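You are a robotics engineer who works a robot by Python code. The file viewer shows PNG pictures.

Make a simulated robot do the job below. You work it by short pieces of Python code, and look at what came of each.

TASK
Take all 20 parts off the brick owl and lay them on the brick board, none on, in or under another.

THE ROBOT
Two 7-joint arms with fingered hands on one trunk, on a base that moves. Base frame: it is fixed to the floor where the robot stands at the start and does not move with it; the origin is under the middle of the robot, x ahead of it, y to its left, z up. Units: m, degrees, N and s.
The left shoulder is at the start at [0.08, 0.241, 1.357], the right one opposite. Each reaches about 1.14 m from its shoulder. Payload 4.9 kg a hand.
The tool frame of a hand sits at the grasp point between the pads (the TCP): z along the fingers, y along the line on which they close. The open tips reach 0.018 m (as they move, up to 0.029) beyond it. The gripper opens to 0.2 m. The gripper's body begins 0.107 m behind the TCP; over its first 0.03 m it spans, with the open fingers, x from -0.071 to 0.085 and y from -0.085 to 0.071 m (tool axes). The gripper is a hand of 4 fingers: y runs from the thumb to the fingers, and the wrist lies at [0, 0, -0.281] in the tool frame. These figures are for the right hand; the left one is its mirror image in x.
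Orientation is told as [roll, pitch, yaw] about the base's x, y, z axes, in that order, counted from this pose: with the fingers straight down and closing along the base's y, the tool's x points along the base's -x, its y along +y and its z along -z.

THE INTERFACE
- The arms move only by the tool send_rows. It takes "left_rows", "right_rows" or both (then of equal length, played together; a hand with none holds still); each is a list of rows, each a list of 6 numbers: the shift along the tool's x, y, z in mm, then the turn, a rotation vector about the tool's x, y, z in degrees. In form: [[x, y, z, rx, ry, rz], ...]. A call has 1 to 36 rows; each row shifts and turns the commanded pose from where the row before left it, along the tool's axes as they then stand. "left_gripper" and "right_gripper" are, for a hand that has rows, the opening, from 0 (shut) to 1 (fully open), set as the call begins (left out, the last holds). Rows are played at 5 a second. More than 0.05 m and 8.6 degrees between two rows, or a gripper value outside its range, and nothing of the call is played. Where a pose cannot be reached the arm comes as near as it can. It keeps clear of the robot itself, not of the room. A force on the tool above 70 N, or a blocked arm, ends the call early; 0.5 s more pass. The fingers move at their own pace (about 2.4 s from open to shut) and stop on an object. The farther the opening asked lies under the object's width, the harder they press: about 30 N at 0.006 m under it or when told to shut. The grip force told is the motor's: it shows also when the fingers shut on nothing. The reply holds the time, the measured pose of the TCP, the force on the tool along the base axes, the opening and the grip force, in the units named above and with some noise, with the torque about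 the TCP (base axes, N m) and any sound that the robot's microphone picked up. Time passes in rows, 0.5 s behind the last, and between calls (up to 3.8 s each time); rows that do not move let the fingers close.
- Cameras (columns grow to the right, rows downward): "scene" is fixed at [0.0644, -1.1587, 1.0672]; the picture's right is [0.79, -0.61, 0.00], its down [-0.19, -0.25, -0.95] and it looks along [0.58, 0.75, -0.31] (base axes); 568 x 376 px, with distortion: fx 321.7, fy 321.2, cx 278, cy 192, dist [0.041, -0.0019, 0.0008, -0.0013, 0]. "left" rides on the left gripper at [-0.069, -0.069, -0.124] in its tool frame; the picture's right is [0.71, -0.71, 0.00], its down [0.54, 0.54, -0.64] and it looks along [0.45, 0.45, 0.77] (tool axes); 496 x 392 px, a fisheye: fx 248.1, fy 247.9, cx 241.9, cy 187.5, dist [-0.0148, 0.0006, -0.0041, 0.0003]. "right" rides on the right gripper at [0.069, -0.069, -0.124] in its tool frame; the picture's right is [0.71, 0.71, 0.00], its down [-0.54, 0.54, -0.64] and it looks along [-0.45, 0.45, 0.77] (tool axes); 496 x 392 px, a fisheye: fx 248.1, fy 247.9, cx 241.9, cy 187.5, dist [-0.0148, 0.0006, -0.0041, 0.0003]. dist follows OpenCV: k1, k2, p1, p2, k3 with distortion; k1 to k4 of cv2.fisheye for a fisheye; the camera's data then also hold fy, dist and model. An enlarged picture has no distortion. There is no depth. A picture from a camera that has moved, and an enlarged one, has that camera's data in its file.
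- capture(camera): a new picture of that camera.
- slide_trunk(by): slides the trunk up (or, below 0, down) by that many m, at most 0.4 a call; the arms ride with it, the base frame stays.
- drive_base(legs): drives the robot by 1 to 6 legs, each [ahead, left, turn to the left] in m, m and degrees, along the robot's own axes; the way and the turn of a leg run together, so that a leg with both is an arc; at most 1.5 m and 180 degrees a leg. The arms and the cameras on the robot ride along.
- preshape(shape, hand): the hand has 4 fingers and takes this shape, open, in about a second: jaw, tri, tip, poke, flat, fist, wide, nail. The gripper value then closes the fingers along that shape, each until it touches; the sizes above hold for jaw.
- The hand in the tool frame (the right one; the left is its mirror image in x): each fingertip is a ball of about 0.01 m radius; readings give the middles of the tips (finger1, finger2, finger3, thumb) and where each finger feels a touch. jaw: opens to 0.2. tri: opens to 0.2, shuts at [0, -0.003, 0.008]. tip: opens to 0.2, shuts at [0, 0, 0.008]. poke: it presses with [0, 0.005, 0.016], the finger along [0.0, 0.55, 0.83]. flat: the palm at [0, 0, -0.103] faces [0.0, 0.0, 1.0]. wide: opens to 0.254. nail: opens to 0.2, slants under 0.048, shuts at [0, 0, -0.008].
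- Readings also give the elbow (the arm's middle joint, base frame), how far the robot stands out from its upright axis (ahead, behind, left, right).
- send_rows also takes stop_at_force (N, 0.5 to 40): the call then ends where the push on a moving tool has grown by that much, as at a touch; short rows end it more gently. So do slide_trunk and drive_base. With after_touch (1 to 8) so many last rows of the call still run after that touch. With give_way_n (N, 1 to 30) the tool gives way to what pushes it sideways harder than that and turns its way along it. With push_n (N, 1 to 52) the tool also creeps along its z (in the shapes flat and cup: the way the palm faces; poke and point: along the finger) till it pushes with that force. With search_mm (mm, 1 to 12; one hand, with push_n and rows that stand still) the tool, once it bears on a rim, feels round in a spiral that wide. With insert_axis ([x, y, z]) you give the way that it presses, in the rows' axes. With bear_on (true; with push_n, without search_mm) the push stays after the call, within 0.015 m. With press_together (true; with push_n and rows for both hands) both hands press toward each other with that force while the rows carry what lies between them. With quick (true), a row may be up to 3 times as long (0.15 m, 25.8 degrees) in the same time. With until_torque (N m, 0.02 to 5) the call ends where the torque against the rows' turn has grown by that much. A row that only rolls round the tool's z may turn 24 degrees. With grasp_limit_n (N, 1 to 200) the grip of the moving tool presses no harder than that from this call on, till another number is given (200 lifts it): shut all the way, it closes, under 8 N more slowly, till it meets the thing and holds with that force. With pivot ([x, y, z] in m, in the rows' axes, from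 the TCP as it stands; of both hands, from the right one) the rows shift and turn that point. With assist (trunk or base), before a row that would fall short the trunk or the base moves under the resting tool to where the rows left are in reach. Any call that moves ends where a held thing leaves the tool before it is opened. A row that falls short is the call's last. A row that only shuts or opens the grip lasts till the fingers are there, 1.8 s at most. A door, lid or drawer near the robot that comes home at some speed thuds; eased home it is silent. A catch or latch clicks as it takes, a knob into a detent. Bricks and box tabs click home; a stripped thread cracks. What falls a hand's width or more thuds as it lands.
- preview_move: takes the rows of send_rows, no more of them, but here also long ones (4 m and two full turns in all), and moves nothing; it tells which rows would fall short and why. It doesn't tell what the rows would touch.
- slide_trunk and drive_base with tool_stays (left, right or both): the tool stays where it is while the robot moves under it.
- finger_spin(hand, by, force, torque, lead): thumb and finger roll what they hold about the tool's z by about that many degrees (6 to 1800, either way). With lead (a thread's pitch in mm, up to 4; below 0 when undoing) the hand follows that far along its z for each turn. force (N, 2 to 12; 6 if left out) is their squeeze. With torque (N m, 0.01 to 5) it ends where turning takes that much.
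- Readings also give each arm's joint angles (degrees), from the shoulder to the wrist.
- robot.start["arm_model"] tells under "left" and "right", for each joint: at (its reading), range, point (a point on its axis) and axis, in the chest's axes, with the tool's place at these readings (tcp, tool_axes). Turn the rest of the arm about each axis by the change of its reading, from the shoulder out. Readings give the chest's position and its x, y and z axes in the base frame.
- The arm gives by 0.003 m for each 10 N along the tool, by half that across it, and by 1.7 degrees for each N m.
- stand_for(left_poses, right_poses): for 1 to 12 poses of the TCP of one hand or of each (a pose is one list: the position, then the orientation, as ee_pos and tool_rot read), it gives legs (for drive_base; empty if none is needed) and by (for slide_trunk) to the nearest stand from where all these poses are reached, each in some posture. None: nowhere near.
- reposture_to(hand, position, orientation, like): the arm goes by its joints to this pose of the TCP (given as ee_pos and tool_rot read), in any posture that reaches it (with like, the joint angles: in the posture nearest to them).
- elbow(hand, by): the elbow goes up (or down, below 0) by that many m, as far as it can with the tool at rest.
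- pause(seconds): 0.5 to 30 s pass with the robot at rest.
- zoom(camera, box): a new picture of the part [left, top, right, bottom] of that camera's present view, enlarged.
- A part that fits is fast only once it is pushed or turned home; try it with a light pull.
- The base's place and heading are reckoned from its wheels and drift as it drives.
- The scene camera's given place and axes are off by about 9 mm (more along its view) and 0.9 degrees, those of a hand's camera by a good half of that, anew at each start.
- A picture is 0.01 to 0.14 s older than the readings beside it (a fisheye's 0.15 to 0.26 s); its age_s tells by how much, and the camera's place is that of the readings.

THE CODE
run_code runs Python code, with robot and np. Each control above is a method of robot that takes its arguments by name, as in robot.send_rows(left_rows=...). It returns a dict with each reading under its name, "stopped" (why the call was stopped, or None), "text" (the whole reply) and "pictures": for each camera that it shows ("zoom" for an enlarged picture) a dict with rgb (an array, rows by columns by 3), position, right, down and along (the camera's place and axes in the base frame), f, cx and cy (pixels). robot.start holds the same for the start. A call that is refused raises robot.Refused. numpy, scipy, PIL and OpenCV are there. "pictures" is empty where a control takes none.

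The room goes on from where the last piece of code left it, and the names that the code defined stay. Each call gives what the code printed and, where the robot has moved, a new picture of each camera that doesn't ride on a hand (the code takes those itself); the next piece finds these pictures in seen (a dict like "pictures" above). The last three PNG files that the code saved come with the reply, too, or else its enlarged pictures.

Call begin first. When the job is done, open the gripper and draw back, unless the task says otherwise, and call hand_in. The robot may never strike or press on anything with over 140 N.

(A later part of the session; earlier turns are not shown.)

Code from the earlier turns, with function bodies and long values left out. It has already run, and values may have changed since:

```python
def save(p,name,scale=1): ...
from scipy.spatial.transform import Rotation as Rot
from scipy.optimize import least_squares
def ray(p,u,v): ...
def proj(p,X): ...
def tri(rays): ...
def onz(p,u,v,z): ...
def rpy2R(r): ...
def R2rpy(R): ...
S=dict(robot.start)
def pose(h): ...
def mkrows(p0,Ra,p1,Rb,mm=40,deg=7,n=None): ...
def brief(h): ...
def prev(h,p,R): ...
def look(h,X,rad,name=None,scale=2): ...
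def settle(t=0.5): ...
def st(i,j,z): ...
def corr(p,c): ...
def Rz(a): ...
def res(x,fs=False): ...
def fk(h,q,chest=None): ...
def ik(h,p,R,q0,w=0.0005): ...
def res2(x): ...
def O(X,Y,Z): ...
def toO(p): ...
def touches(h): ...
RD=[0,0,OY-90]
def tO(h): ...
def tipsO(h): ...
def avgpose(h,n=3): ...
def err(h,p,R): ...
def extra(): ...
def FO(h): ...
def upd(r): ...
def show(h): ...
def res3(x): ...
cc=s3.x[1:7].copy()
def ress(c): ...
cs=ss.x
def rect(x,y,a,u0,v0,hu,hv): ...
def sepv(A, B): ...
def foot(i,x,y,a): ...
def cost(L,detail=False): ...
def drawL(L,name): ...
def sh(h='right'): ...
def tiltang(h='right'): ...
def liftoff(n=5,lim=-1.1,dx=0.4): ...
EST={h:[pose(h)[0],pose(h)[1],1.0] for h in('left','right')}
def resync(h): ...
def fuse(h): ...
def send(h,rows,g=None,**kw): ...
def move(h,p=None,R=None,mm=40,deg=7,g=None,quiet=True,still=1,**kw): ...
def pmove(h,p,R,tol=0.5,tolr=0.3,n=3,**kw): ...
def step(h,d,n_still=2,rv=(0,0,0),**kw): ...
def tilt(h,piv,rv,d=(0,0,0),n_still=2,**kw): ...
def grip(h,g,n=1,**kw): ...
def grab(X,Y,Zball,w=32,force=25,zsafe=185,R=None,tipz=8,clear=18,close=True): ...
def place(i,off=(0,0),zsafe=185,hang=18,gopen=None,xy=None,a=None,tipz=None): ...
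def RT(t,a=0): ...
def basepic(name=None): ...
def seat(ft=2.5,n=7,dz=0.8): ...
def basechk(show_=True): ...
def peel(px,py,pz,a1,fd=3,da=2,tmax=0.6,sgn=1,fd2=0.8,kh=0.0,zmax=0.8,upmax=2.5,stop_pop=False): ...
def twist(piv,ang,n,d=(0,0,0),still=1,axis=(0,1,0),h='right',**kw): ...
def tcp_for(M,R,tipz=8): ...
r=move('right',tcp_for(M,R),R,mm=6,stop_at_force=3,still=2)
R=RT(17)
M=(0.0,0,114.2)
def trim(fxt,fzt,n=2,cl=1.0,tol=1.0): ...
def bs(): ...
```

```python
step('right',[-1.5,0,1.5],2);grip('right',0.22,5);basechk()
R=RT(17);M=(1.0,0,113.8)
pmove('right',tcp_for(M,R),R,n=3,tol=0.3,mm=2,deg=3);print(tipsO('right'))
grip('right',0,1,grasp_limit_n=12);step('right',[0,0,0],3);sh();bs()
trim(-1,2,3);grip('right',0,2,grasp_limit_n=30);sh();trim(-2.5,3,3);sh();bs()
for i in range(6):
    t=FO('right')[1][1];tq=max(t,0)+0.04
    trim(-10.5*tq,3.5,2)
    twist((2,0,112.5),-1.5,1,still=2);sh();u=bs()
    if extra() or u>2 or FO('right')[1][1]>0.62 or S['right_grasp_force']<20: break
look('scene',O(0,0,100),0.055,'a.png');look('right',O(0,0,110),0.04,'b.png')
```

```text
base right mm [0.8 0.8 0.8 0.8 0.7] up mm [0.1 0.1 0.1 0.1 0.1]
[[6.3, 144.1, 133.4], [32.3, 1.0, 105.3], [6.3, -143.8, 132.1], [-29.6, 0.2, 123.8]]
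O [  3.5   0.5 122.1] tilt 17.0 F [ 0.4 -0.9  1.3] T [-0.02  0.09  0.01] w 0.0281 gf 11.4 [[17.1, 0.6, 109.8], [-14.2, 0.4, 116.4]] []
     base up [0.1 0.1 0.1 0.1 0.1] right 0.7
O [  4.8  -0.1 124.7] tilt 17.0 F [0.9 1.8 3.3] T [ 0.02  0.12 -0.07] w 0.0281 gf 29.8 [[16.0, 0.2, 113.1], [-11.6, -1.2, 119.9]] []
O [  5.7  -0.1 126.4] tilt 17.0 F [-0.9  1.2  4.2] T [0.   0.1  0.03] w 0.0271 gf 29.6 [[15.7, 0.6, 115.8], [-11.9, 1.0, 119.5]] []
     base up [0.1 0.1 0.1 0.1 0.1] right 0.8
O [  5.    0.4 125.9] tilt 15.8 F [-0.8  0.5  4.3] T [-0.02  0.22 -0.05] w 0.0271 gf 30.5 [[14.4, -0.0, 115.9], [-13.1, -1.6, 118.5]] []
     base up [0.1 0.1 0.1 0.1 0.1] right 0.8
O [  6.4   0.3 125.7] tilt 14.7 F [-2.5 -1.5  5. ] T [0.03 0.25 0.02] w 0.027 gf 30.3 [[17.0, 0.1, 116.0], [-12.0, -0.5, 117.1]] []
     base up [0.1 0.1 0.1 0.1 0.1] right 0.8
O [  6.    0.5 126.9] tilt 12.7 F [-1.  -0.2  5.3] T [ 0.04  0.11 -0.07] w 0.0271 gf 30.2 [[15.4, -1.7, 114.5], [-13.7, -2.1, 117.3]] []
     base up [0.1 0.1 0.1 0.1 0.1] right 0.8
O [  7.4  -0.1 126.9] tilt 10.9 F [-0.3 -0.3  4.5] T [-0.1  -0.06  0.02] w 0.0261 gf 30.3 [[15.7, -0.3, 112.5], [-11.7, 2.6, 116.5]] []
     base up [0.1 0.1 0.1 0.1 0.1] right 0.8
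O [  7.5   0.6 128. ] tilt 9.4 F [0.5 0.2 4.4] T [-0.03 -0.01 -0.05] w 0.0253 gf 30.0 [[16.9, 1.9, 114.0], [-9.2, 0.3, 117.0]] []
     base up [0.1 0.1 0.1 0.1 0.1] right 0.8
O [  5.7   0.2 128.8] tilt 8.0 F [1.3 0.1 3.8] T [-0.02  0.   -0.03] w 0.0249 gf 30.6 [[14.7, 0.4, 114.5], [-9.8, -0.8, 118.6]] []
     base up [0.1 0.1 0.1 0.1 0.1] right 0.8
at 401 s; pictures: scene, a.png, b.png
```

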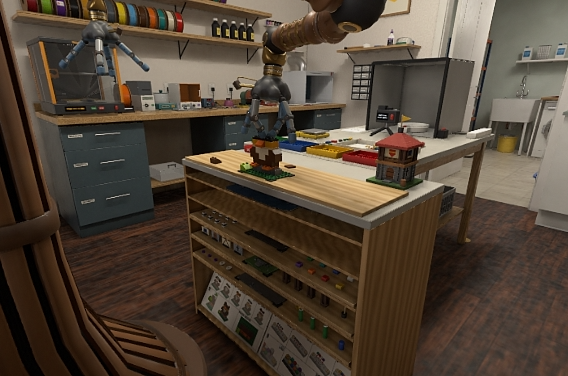

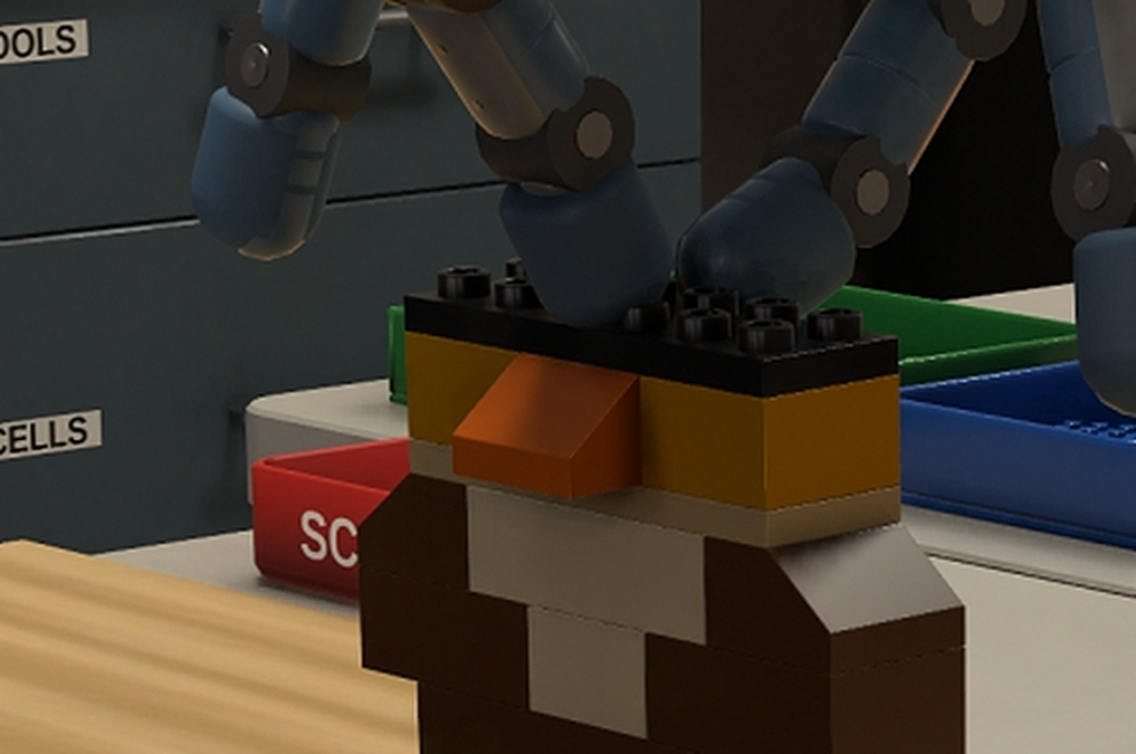

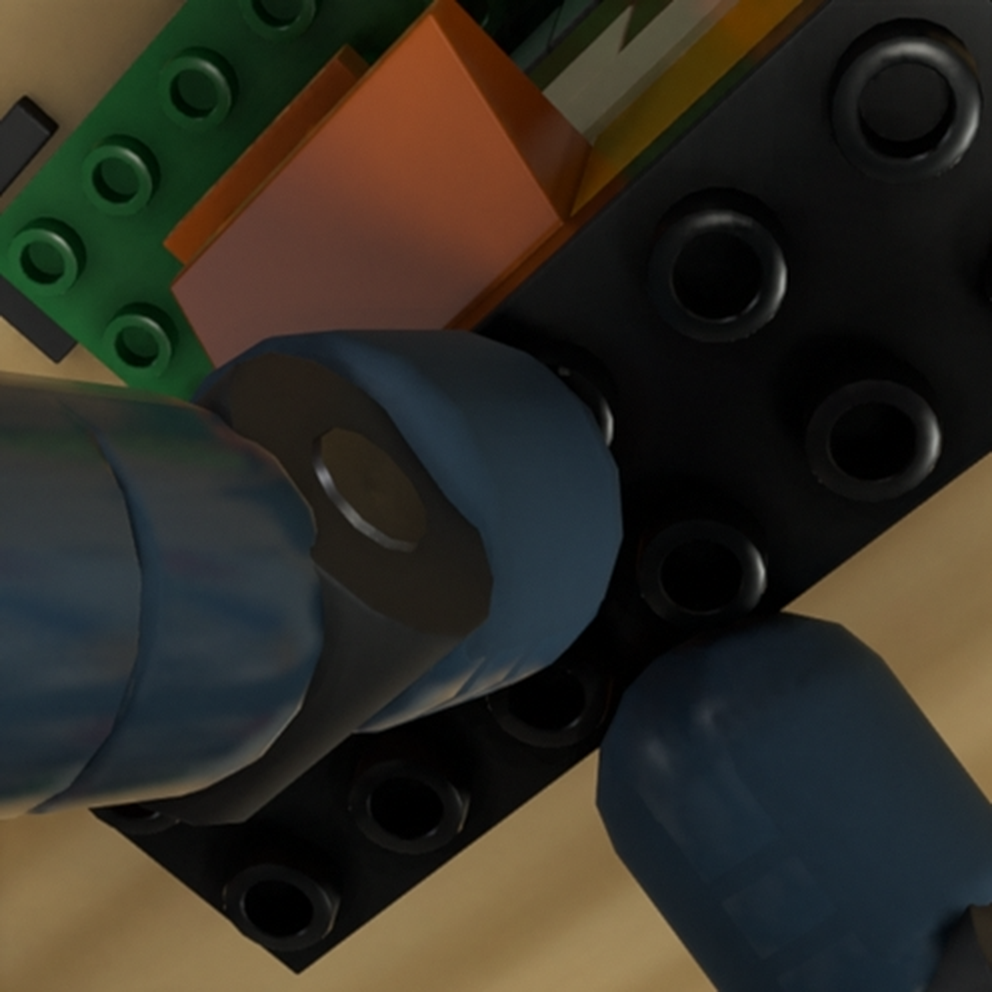

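```python
def trim(fxt,fzt,n=2,cl=1.0,tol=0.9,up=0.0):
    for k in range(n):
        f,t=FO('right');dz=float(np.clip(0.25*(f[2]-fzt),-cl,up))
        if abs(f[0]-fxt)<tol and abs(dz)<0.25*tol and abs(f[1])<1.5: break
        step('right',[float(np.clip(0.3*(f[0]-fxt),-cl,cl)),float(np.clip(0.25*f[1],-.5,.5)),dz],2)
        if extra(): print('   ',extra())
step('right',[0,0,3],1);grip('right',0.25,6);basechk()
R=RT(17);M=(1.0,0,112.2)
pmove('right',tcp_for((1,0,125),R),R,n=3,tol=0.4,mm=3,deg=3)
pmove('right',tcp_for(M,R),R,n=3,tol=0.3,mm=3,deg=3);print(tipsO('right'),toO(EST['right'][0]))
grip('right',0,1,grasp_limit_n=12);step('right',[0,0,0],3);sh();bs()
grip('right',0,2,grasp_limit_n=30);sh();bs();trim(-2,2.5,3);sh();bs();print(tipsO('right'))
look('scene',O(0,0,100),0.055,'a.png');look('right',O(0,0,110),0.04,'b.png')
```

```text
base right mm [0.4 0.4 0.4 0.4 0.4] up mm [-0. -0. -0. -0. -0.]
[[8.8, 145.6, 132.4], [35.2, -0.4, 101.3], [7.4, -146.6, 132.6], [-32.2, -0.4, 122.8]] [  3.4535  -0.0749 119.7688]
O [  3.4   0.7 120.9] tilt 17.1 F [ 0.1 -0.1 -0.1] T [-0.   -0.04 -0.02] w 0.025 gf 11.6 [[16.8, 0.7, 107.9], [-13.5, 1.4, 121.2]] []
     base up [6.2 6.3 6.2 4.8 3.8] right 0.6
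O [  3.5   0.6 120.9] tilt 17.1 F [ 0.2 -0.   0. ] T [-0.   -0.02 -0.05] w 0.0253 gf 30.4 [[16.1, 1.0, 105.5], [-12.0, 1.6, 119.7]] []
     base up [6.  5.9 4.5 4.5 1.8] right 0.5
O [  6.    0.5 119.4] tilt 17.1 F [-0.1 -0.1  0. ] T [-0.02  0.03  0.  ] w 0.0252 gf 30.1 [[19.2, 0.2, 104.0], [-10.5, 0.7, 118.3]] []
     base up [6.7 6.4 3.  3.2 0.4] right -1.6
[[5.1, 116.5, 114.9], [21.9, 1.1, 105.7], [3.6, -114.7, 113.4], [-15.8, 0.2, 119.9]]
at 413 s; pictures: scene, a.png, b.png
```

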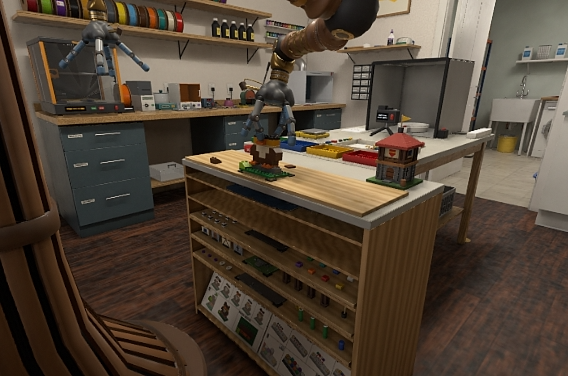

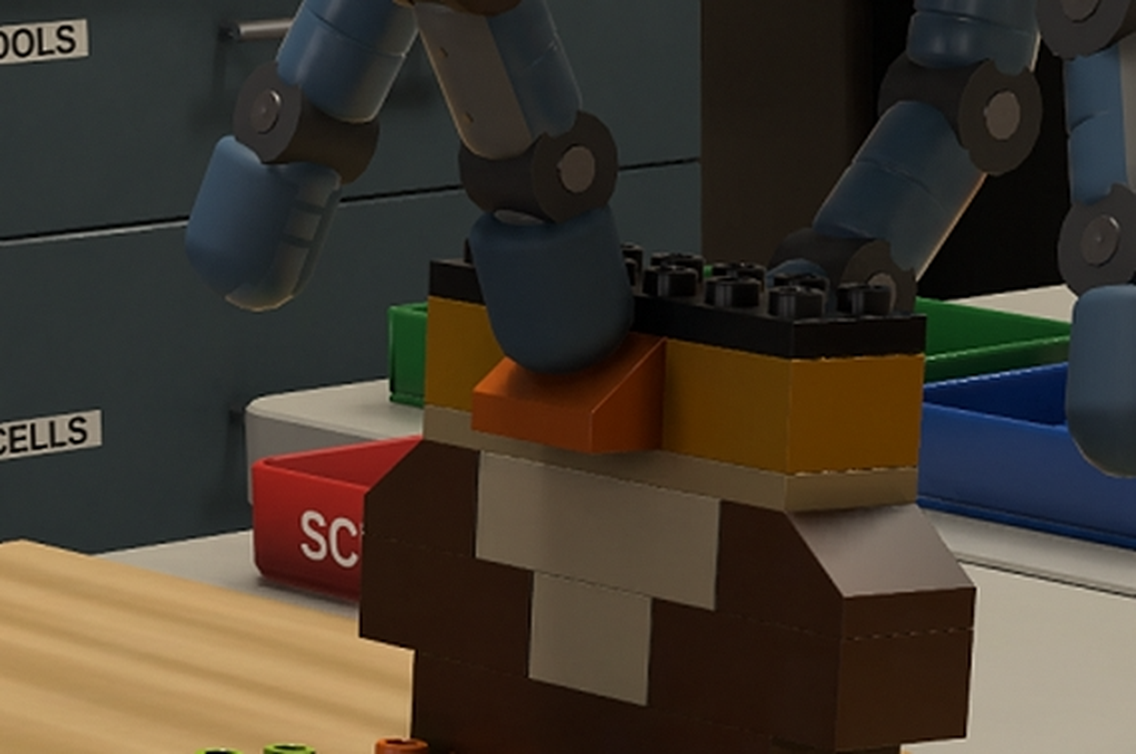

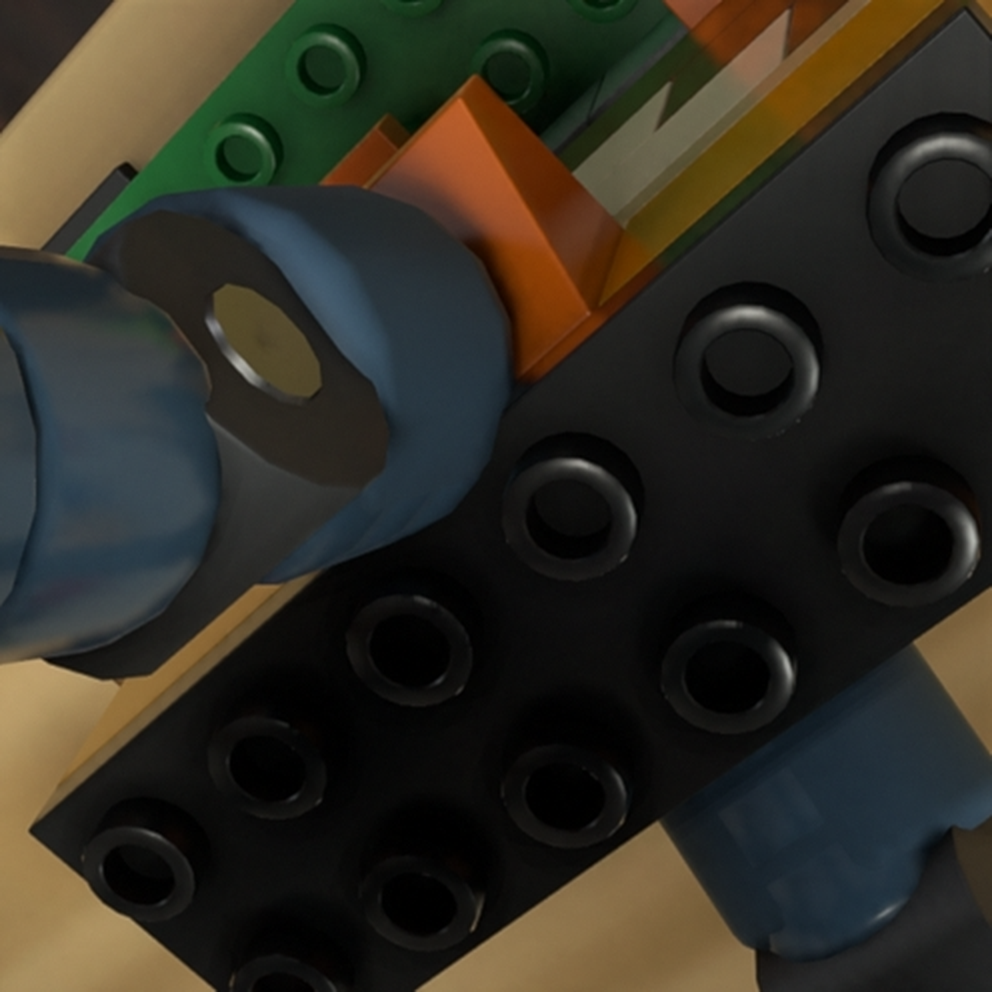

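```python
z=robot.zoom(camera='scene',box=[232,124,302,186])['pictures']['zoom'];save(z,'a.png',2);zcur=z
zh=look('right',O(-20,0,20),0.11,'b.png')
```

```text
at 413 s; pictures: a.png, b.png
```

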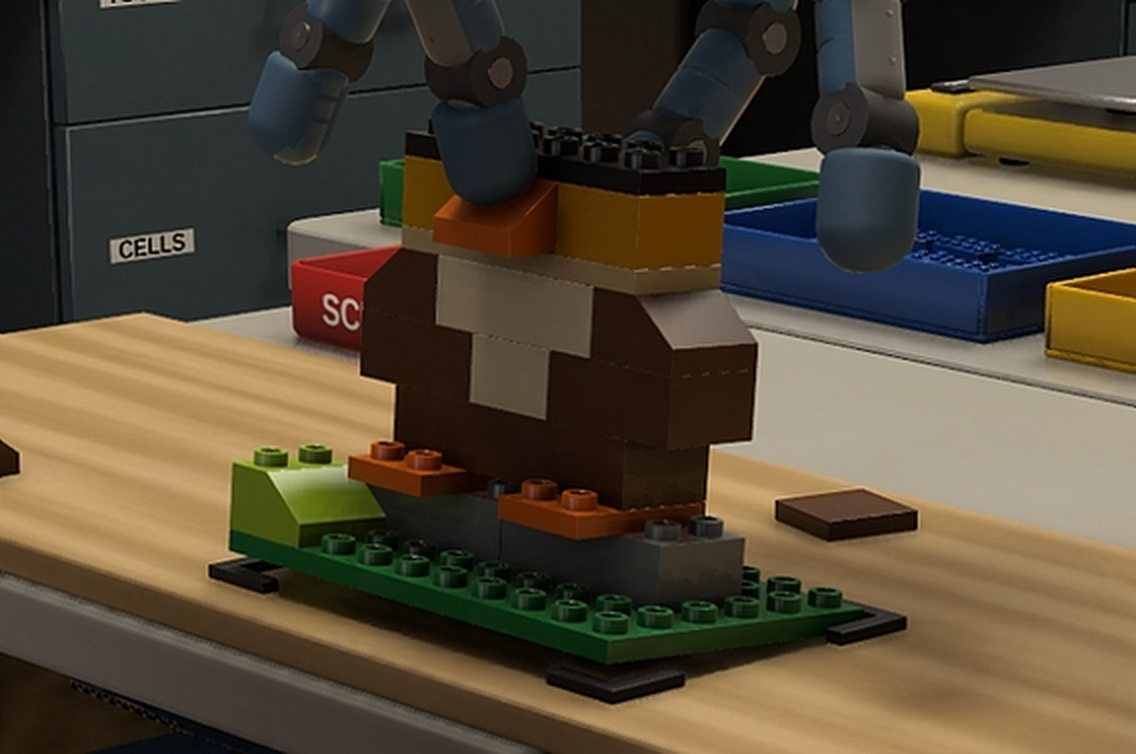

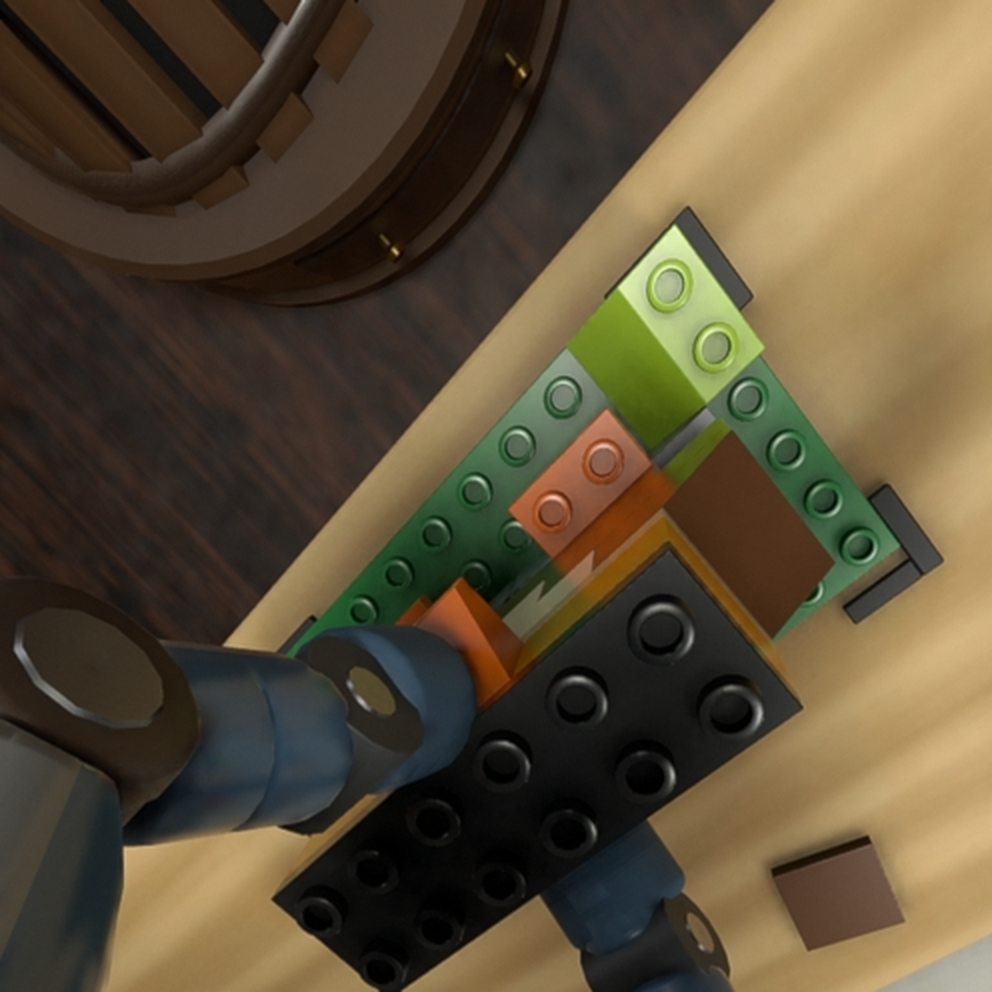

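```python
def fitowl(views):
    def f(x):
        Rm=Rot.from_rotvec(np.radians(x[3:6])).as_matrix();out=[]
        for q,ob in views:
            uv=proj(q,np.array([O(*(Rm@(o[1]*1000)+x[:3])) for o in ob]));out.append((uv-(np.array([o[0] for o in ob])+.5)/2+.5).ravel())
        return np.concatenate(out)
    s=least_squares(f,np.zeros(6));print('owl pose',s.x.round(2),'rms',np.sqrt(np.mean(s.fun**2)).round(2));return s.x
o1=[((611,619),st(0,0,0)),((570,607),st(0,1,0)),((492,585),st(0,3,0)),((413,563),st(0,5,0)),((338,541),st(0,7,0)),((656,613),st(1,0,0)),((741,603),st(3,0,0)),((825,594),st(5,0,0)),((270,453),st(0,9,19.2)),((315,450),st(1,9,19.2)),((579,496),st(1,2,25.6)),((387,446),st(1,7,25.6)),((644,150),st(2,2,115.2)),((686,151),st(3,2,115.2))]
o2=[((669,285),st(0,9,19.2)),((716,347),st(1,9,19.2)),((748,399),st(2,9,0)),((859,546),st(5,9,0)),((562,397),st(0,7,0)),((475,492),st(0,5,0)),((363,611),st(0,2,0)),((603,462),st(1,7,25.6)),((551,511),st(1,6,25.6)),((660,628),st(2,7,115.2)),((730,711),st(3,7,115.2)),((577,698),st(2,6,115.2)),((646,774),st(3,6,115.2)),((318,915),st(2,2,115.2))]
fitowl([(corr(zcur,cs),o1)]);fitowl([(corr(zh,cc),o2)]);xo=fitowl([(corr(zcur,cs),o1),(corr(zh,cc),o2)])
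```

```text
owl pose [-3.73 -0.44  4.8  -0.17  4.93  0.7 ] rms 0.67
owl pose [-3.15 -0.12  6.22  0.07  4.47  0.58] rms 0.6
owl pose [-3.31 -0.24  5.05  0.12  4.64  0.53] rms 0.77
at 413 s; pictures: none, as the robot has not moved
```

```python
twist((-3.3,-0.2,5),-4.6,4,d=(3.6,0.2,-0.8),still=3);sh();bs()
twist((0,0,0),-0.5,1,axis=(0,0,1),d=(0,0,-1.5),still=3);sh();bs()
for i in range(5):
    step('right',[0,0,-0.9],3);sh();u=bs()
    if FO('right')[0][2]>1.8: break
o,z=basechk();save(z,'a.png',2);print(tipsO('right'))
```

```text
O [  1.1  -0.2 118.8] tilt 12.5 F [-0.3  0.3  0. ] T [0.02 0.06 0.01] w 0.0251 gf 29.8 [[14.5, -0.4, 103.3], [-16.8, -0.8, 115.0]] []
     base up [3.7 4.  4.4 3.9 3.4] right 1.0
O [  0.3   0.6 117.4] tilt 12.8 F [ 0.2 -0.7  0.8] T [0.04 0.15 0.07] w 0.0251 gf 29.5 [[14.1, -0.3, 101.7], [-19.1, 1.6, 112.6]] ['heard: pop, pop']
     base up [3.5 3.1 2.9 2.  1.4] right -0.8
O [  0.4   0.1 117.1] tilt 12.8 F [ 1.1 -2.1  3.7] T [0.1  0.11 0.07] w 0.025 gf 30.1 [[14.4, -0.1, 101.8], [-18.1, 0.2, 112.7]] []
     base up [3.2 2.5 2.1 1.2 0.5] right -0.8
base right mm [-1.  -0.8 -0.5 -0.7 -1. ] up mm [3.2 2.5 2.1 1.2 0.5]
[[0.1, 116.1, 112.3], [17.3, 0.7, 104.7], [-1.7, -115.1, 111.2], [-21.4, -0.2, 116.0]]
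at 417 s; pictures: scene, a.png
```

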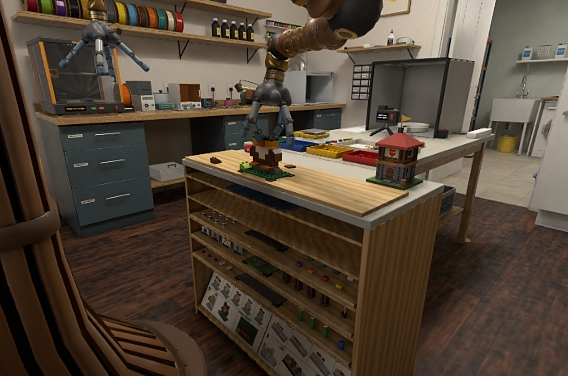

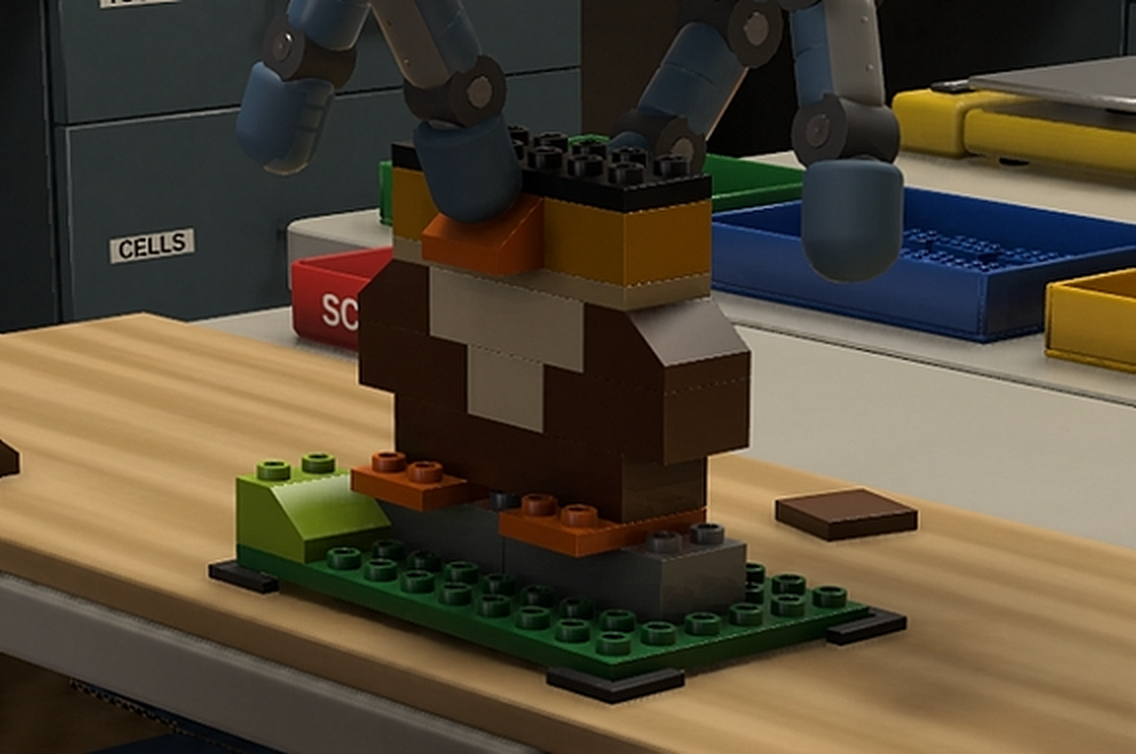

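```python
step('right',[0,0,2.0],2);sh();bs()
twist((0,0,112),-0.6,1,d=(0.8,-0.5,0),still=3);sh();bs()
for i in range(5):
    step('right',[0,0,-0.9],3);sh();u=bs()
    if FO('right')[0][2]>1.8: break
o,z=basechk();save(z,'a.png',2);print(tipsO('right'))
look('scene',O(0,0,100),0.055,'b.png');look('right',O(0,0,110),0.05,'c.png')
```

```text
O [ -0.    0.8 117.8] tilt 12.8 F [ 0.1 -0.5  0.4] T [0.05 0.09 0.  ] w 0.025 gf 30.0 [[13.5, 0.9, 102.3], [-18.6, 1.5, 113.3]] []
     base up [3.6 3.2 3.1 2.4 2. ] right -0.9
O [  0.5   0.5 117.1] tilt 12.0 F [-0.5  0.1 -0.1] T [-0.03  0.04  0.  ] w 0.0249 gf 30.5 [[13.5, 0.8, 102.3], [-16.8, 0.6, 112.7]] []
     base up [2.2 2.3 2.5 2.4 2.3] right 1.0
O [ -0.8  -0.3 115.5] tilt 12.1 F [-1.  -0.  -0.3] T [ 0.03  0.07 -0.01] w 0.0249 gf 30.0 [[11.8, 0.6, 100.0], [-19.6, 0.2, 111.4]] []
     base up [1.8 1.7 1.9 1.7 1.8] right 1.1
O [ -0.3  -0.7 114.3] tilt 12.0 F [-0.   0.2 -0.4] T [ 0.02  0.04 -0.04] w 0.0247 gf 29.9 [[12.6, -0.4, 98.3], [-18.9, -1.3, 110.5]] []
     base up [0.4 0.3 0.1 0.3 0.3] right 1.2
O [ -0.   -0.4 113.9] tilt 12.0 F [0.1 0.2 0.3] T [-0.    0.05 -0.01] w 0.0247 gf 29.6 [[12.0, 0.3, 98.3], [-18.2, -0.3, 109.3]] []
     base up [-0. -0. -0. -0. -0.] right 1.2
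O [ -0.   -0.4 113.8] tilt 12.1 F [ 0.3 -0.7  2.8] T [0.02 0.11 0.  ] w 0.0247 gf 29.8 [[13.1, 0.5, 98.4], [-18.8, -0.3, 108.7]] []
     base up [-0. -0. -0. -0. -0.] right 1.2
base right mm [1.1 1.2 1.2 1.2 1.1] up mm [-0. -0. -0. -0. -0.]
[[0.1, 115.6, 109.0], [16.2, -0.3, 103.9], [-2.5, -115.5, 107.9], [-23.0, 0.3, 111.9]]
at 422 s; pictures: scene, a.png, b.png, c.png
```

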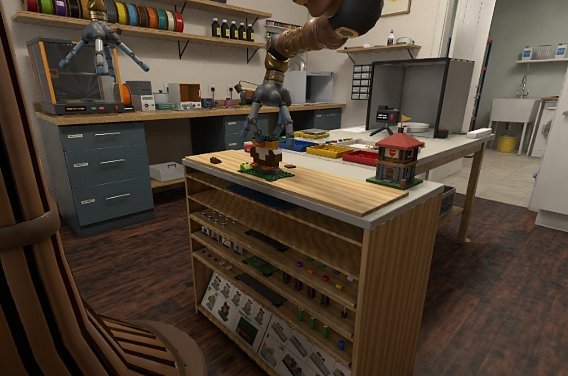

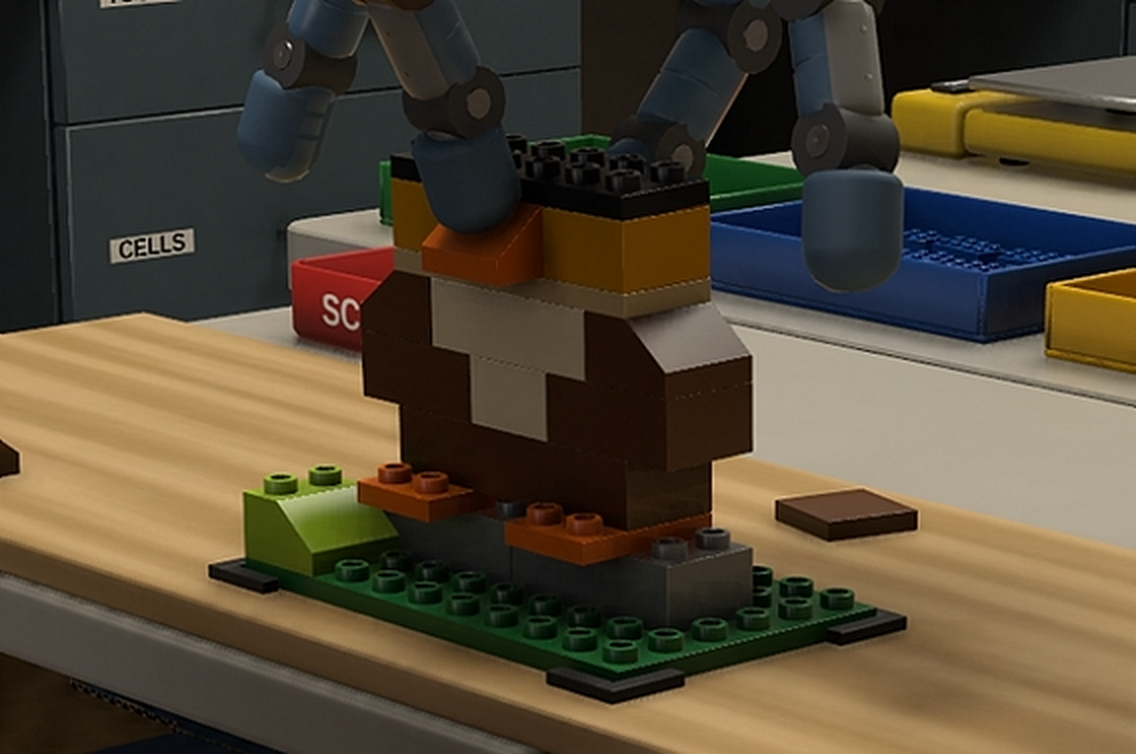

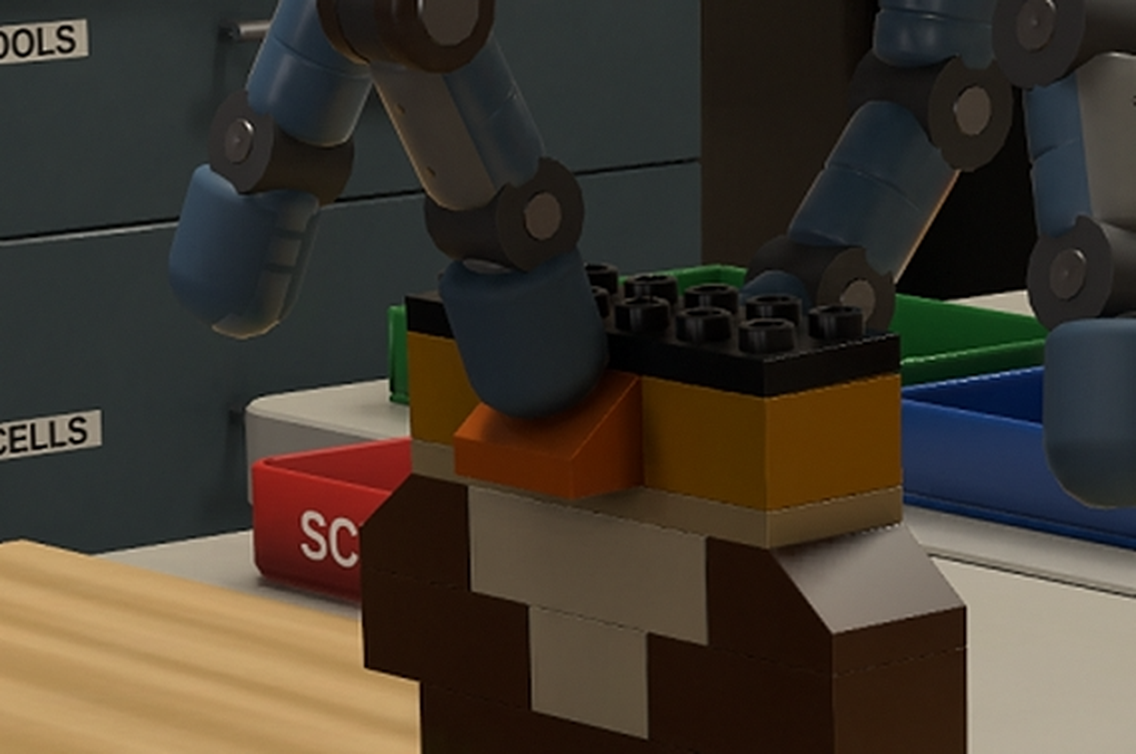

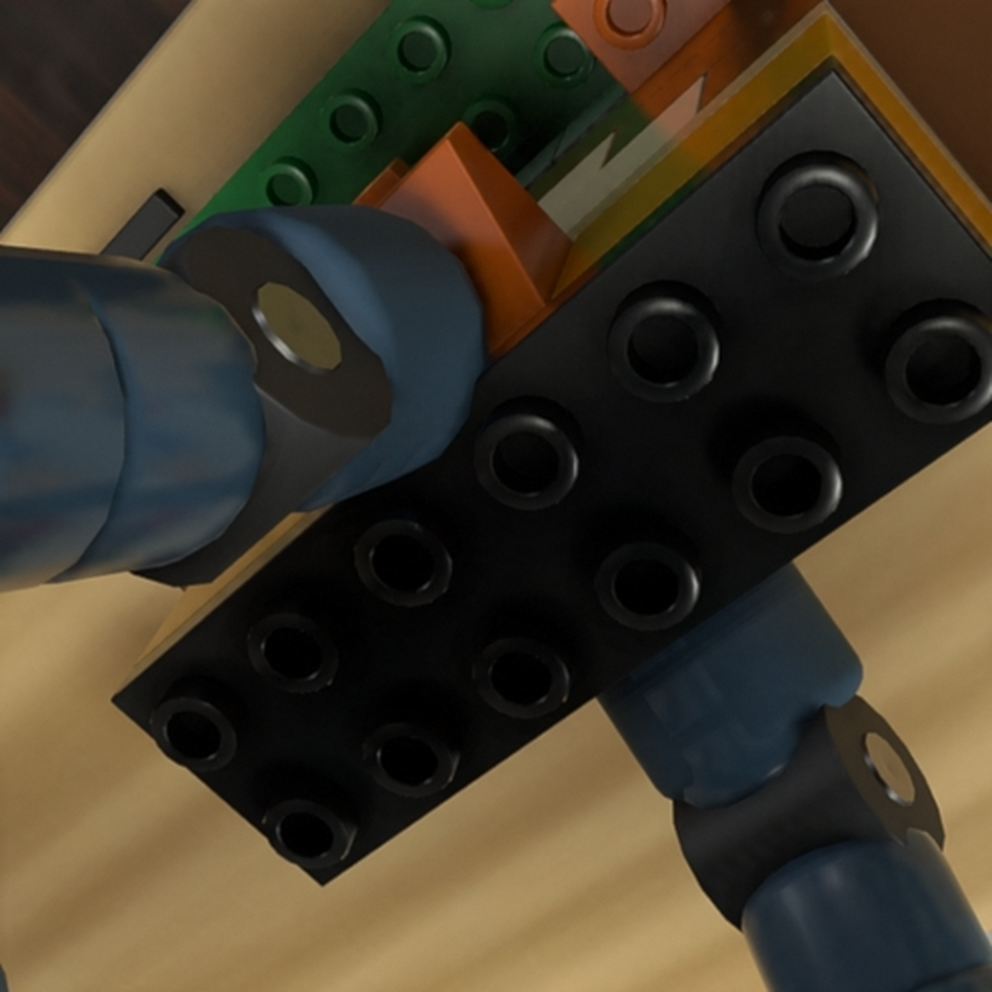

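```python
for i in range(5):
    t=FO('right')[1][1];tq=max(t,0)+0.06
    trim(-11*tq,3.5,2,up=0.4)
    twist((-8,0,109),-2.0,1,still=2);sh();u=bs()
    if u>2 or FO('right')[1][1]>0.62 or S['right_grasp_force']<20: break
look('scene',O(0,0,100),0.055,'a.png');look('right',O(0,0,110),0.05,'b.png')
```

```text
O [ -0.8  -0.4 114.5] tilt 10.7 F [-2.6 -1.8  4.6] T [-0.02  0.57  0.03] w 0.0239 gf 30.5 [[11.9, -0.1, 102.4], [-21.7, 0.1, 106.0]] ['heard: pop']
     base up [-0. -0. -0. -0. -0.] right 1.2
    ['heard: pop, pop']
O [  0.9  -0.5 117.1] tilt 8.3 F [-5.2 -0.2  6.6] T [-0.01  0.21  0.02] w 0.0236 gf 30.1 [[2.7, -0.2, 113.2], [-16.9, -0.6, 112.1]] ['heard: click, pop']
     base up [2.4 2.4 2.3 1.1 0.3] right 1.3
at 427 s; pictures: scene, a.png, b.png
```

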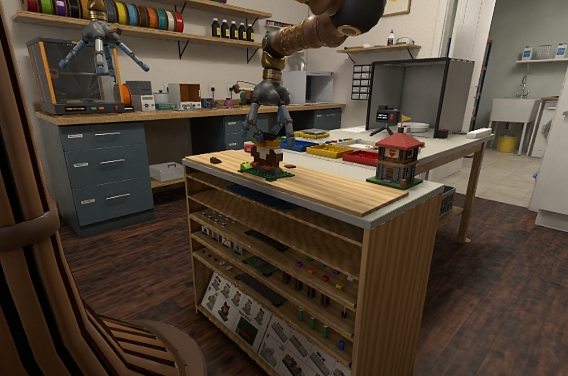

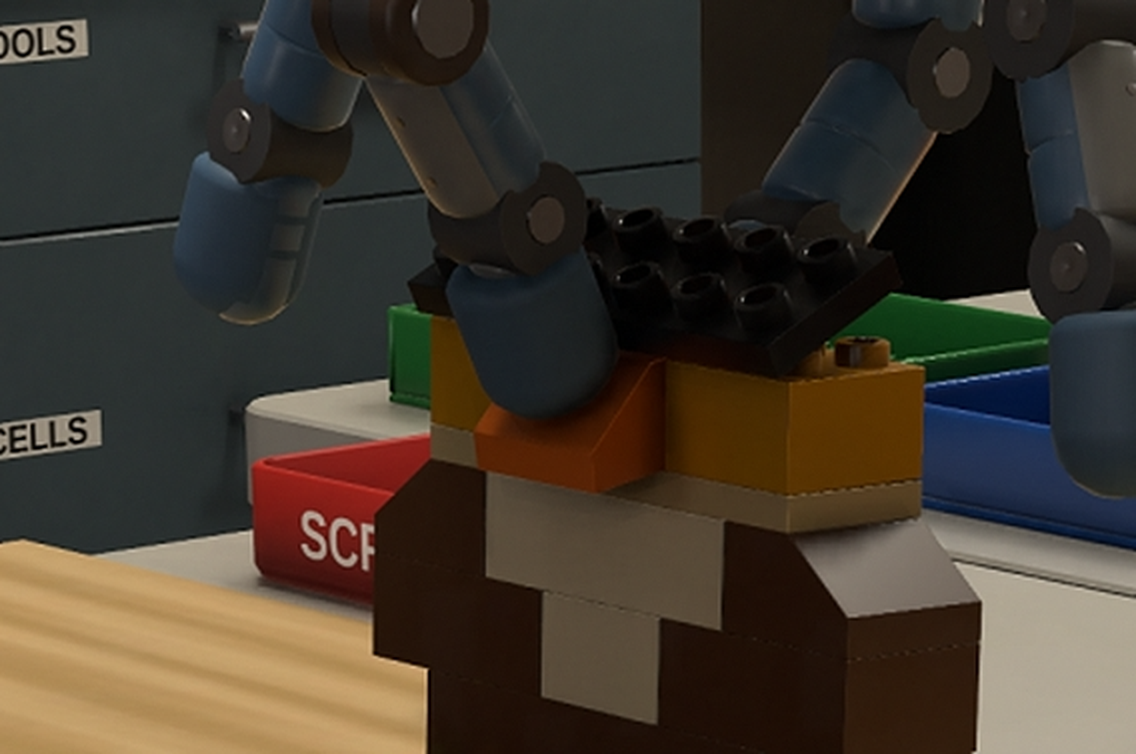

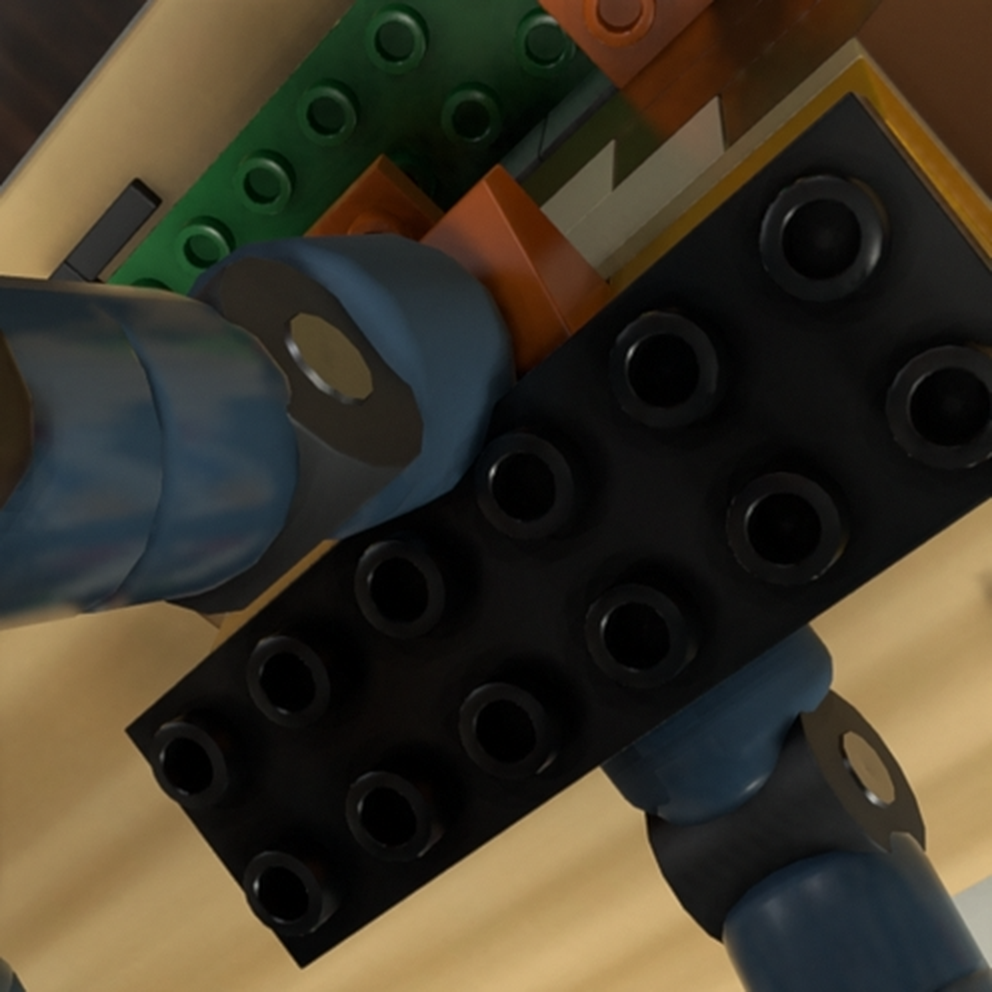

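```python
print(tipsO('right'))
for i in range(3):
    f,t=FO('right')
    if abs(f[0])<1 and f[2]<2: break
    step('right',[-1.1,0,0.3],2);sh();bs()
print(tipsO('right'))
look('scene',O(0,0,100),0.055,'a.png');look('right',O(0,0,110),0.05,'b.png')
```

```text
[[1.0, 115.5, 112.6], [8.6, -0.6, 115.1], [-0.7, -115.6, 110.7], [-19.9, -0.6, 113.4]]
O [  0.3   0.5 115.1] tilt 8.0 F [-4.  -0.4  5.4] T [ 0.02  0.18 -0.01] w 0.0239 gf 30.3 [[3.4, 0.9, 111.7], [-16.3, 1.1, 112.0]] []
     base up [1.8 1.7 1.8 0.8 0.1] right 1.3
O [ -0.3   0.5 115.1] tilt 7.9 F [-2.7  0.2  4. ] T [0.01 0.1  0.04] w 0.024 gf 30.0 [[2.6, -0.6, 111.0], [-16.5, 0.8, 111.9]] []
     base up [1.7 1.6 1.7 0.8 0.1] right 1.3
O [ -1.    0.1 115.7] tilt 7.9 F [-2.8  0.6  3.2] T [ 0.03  0.07 -0.03] w 0.0235 gf 30.1 [[2.0, 0.4, 111.9], [-17.7, 0.2, 111.8]] []
     base up [1.1 1.1 1.  0.5 0.1] right 1.3
[[-0.5, 116.2, 111.4], [7.4, 0.4, 112.2], [-3.0, -115.0, 109.1], [-22.2, 0.1, 112.7]]
at 429 s; pictures: scene, a.png, b.png
```

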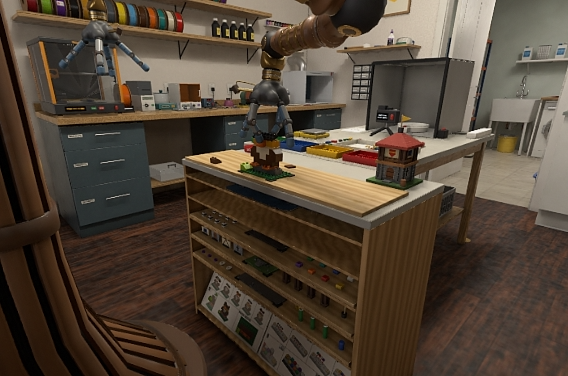

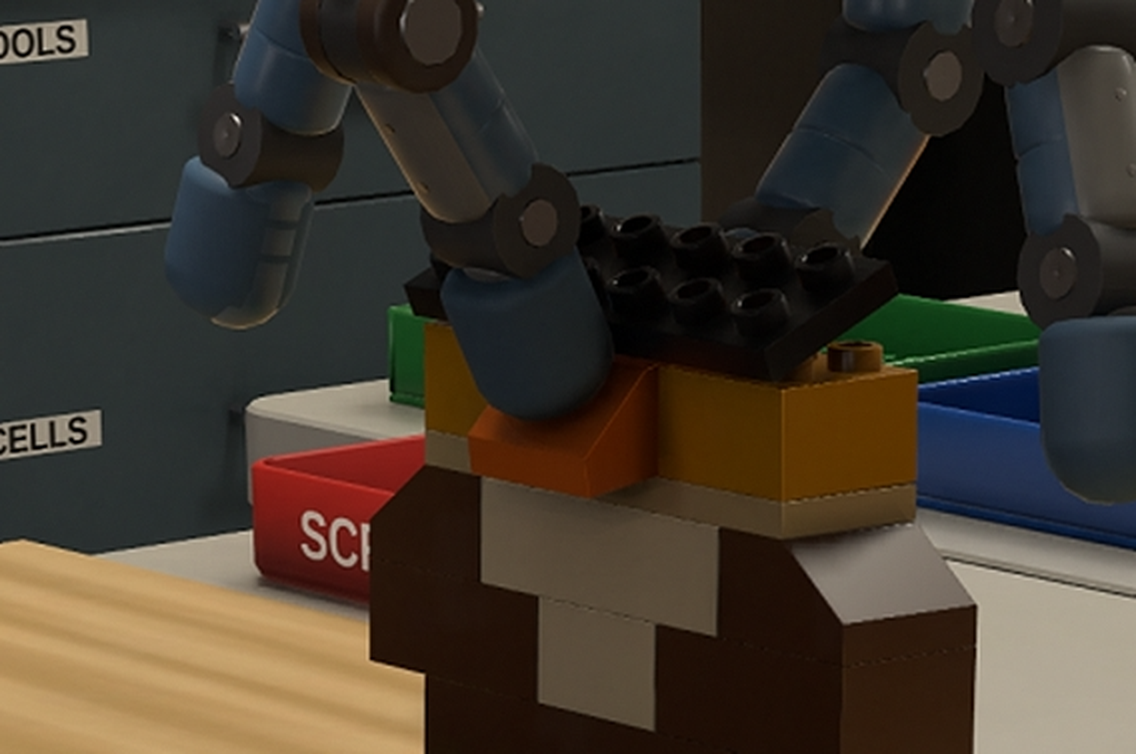

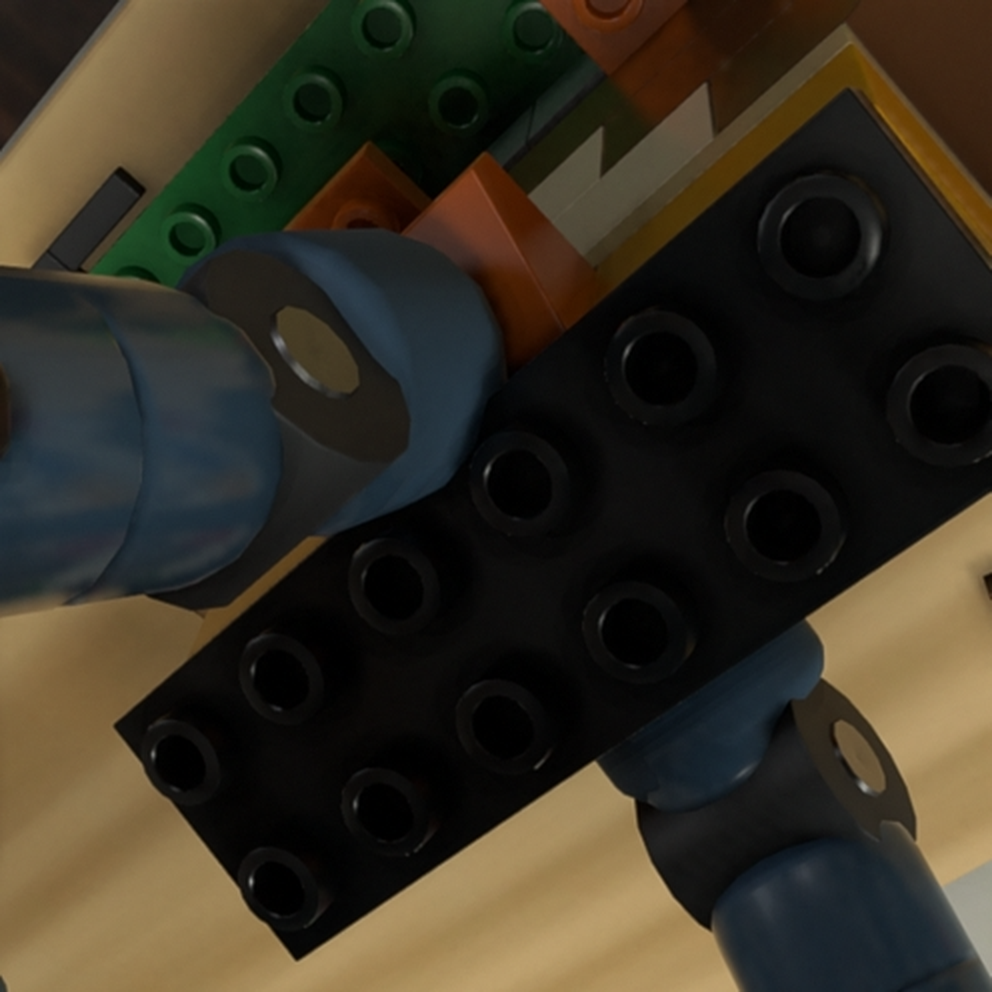

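```python
step('right',[-1.2,0,0.3],2);sh();bs()
step('right',[0.5,0,0],3,g=0.10);sh();bs();print(tipsO('right'))
look('scene',O(0,0,100),0.055,'a.png')
step('right',[1.5,0,0],3,g=0.125);sh();bs();print(tipsO('right'))
look('scene',O(0,0,100),0.055,'b.png')
```

```text
O [ -1.   -1.1 117.3] tilt 7.9 F [-1.5  1.3  1.4] T [ 0.05  0.03 -0.02] w 0.0232 gf 30.6 [[2.3, -1.1, 113.8], [-16.6, -0.4, 113.0]] []
     base up [0.4 0.4 0.5 0.3 0.1] right 1.2
O [  0.2  -0.3 120.8] tilt 8.2 F [-3.3  0.7 10.2] T [-0.03  0.07  0.  ] w 0.0215 gf 6.1 [[-15.5, -0.1, 110.1]] ['heard: thud, thud', 'stopped in row 4 (right hand): the held thing left the tool;']
     base up [-0. -0. -0. -0. -0.] right 1.2
[[1.4, 134.1, 124.7], [10.0, -0.5, 115.1], [-1.1, -132.2, 123.0], [-17.1, -0.0, 118.8]]
O [  1.4  -1.1 118. ] tilt 8.2 F [0.4 0.4 2.2] T [-0.02  0.02  0.  ] w 0.0242 gf 0.1 [[-19.1, -0.3, 106.4]] []
     base up [-0. -0. -0. -0. -0.] right 1.2
[[4.0, 145.2, 131.6], [22.8, -1.3, 107.2], [1.9, -145.1, 129.3], [-25.8, -0.2, 111.6]]
at 433 s; pictures: scene, a.png, b.png
```

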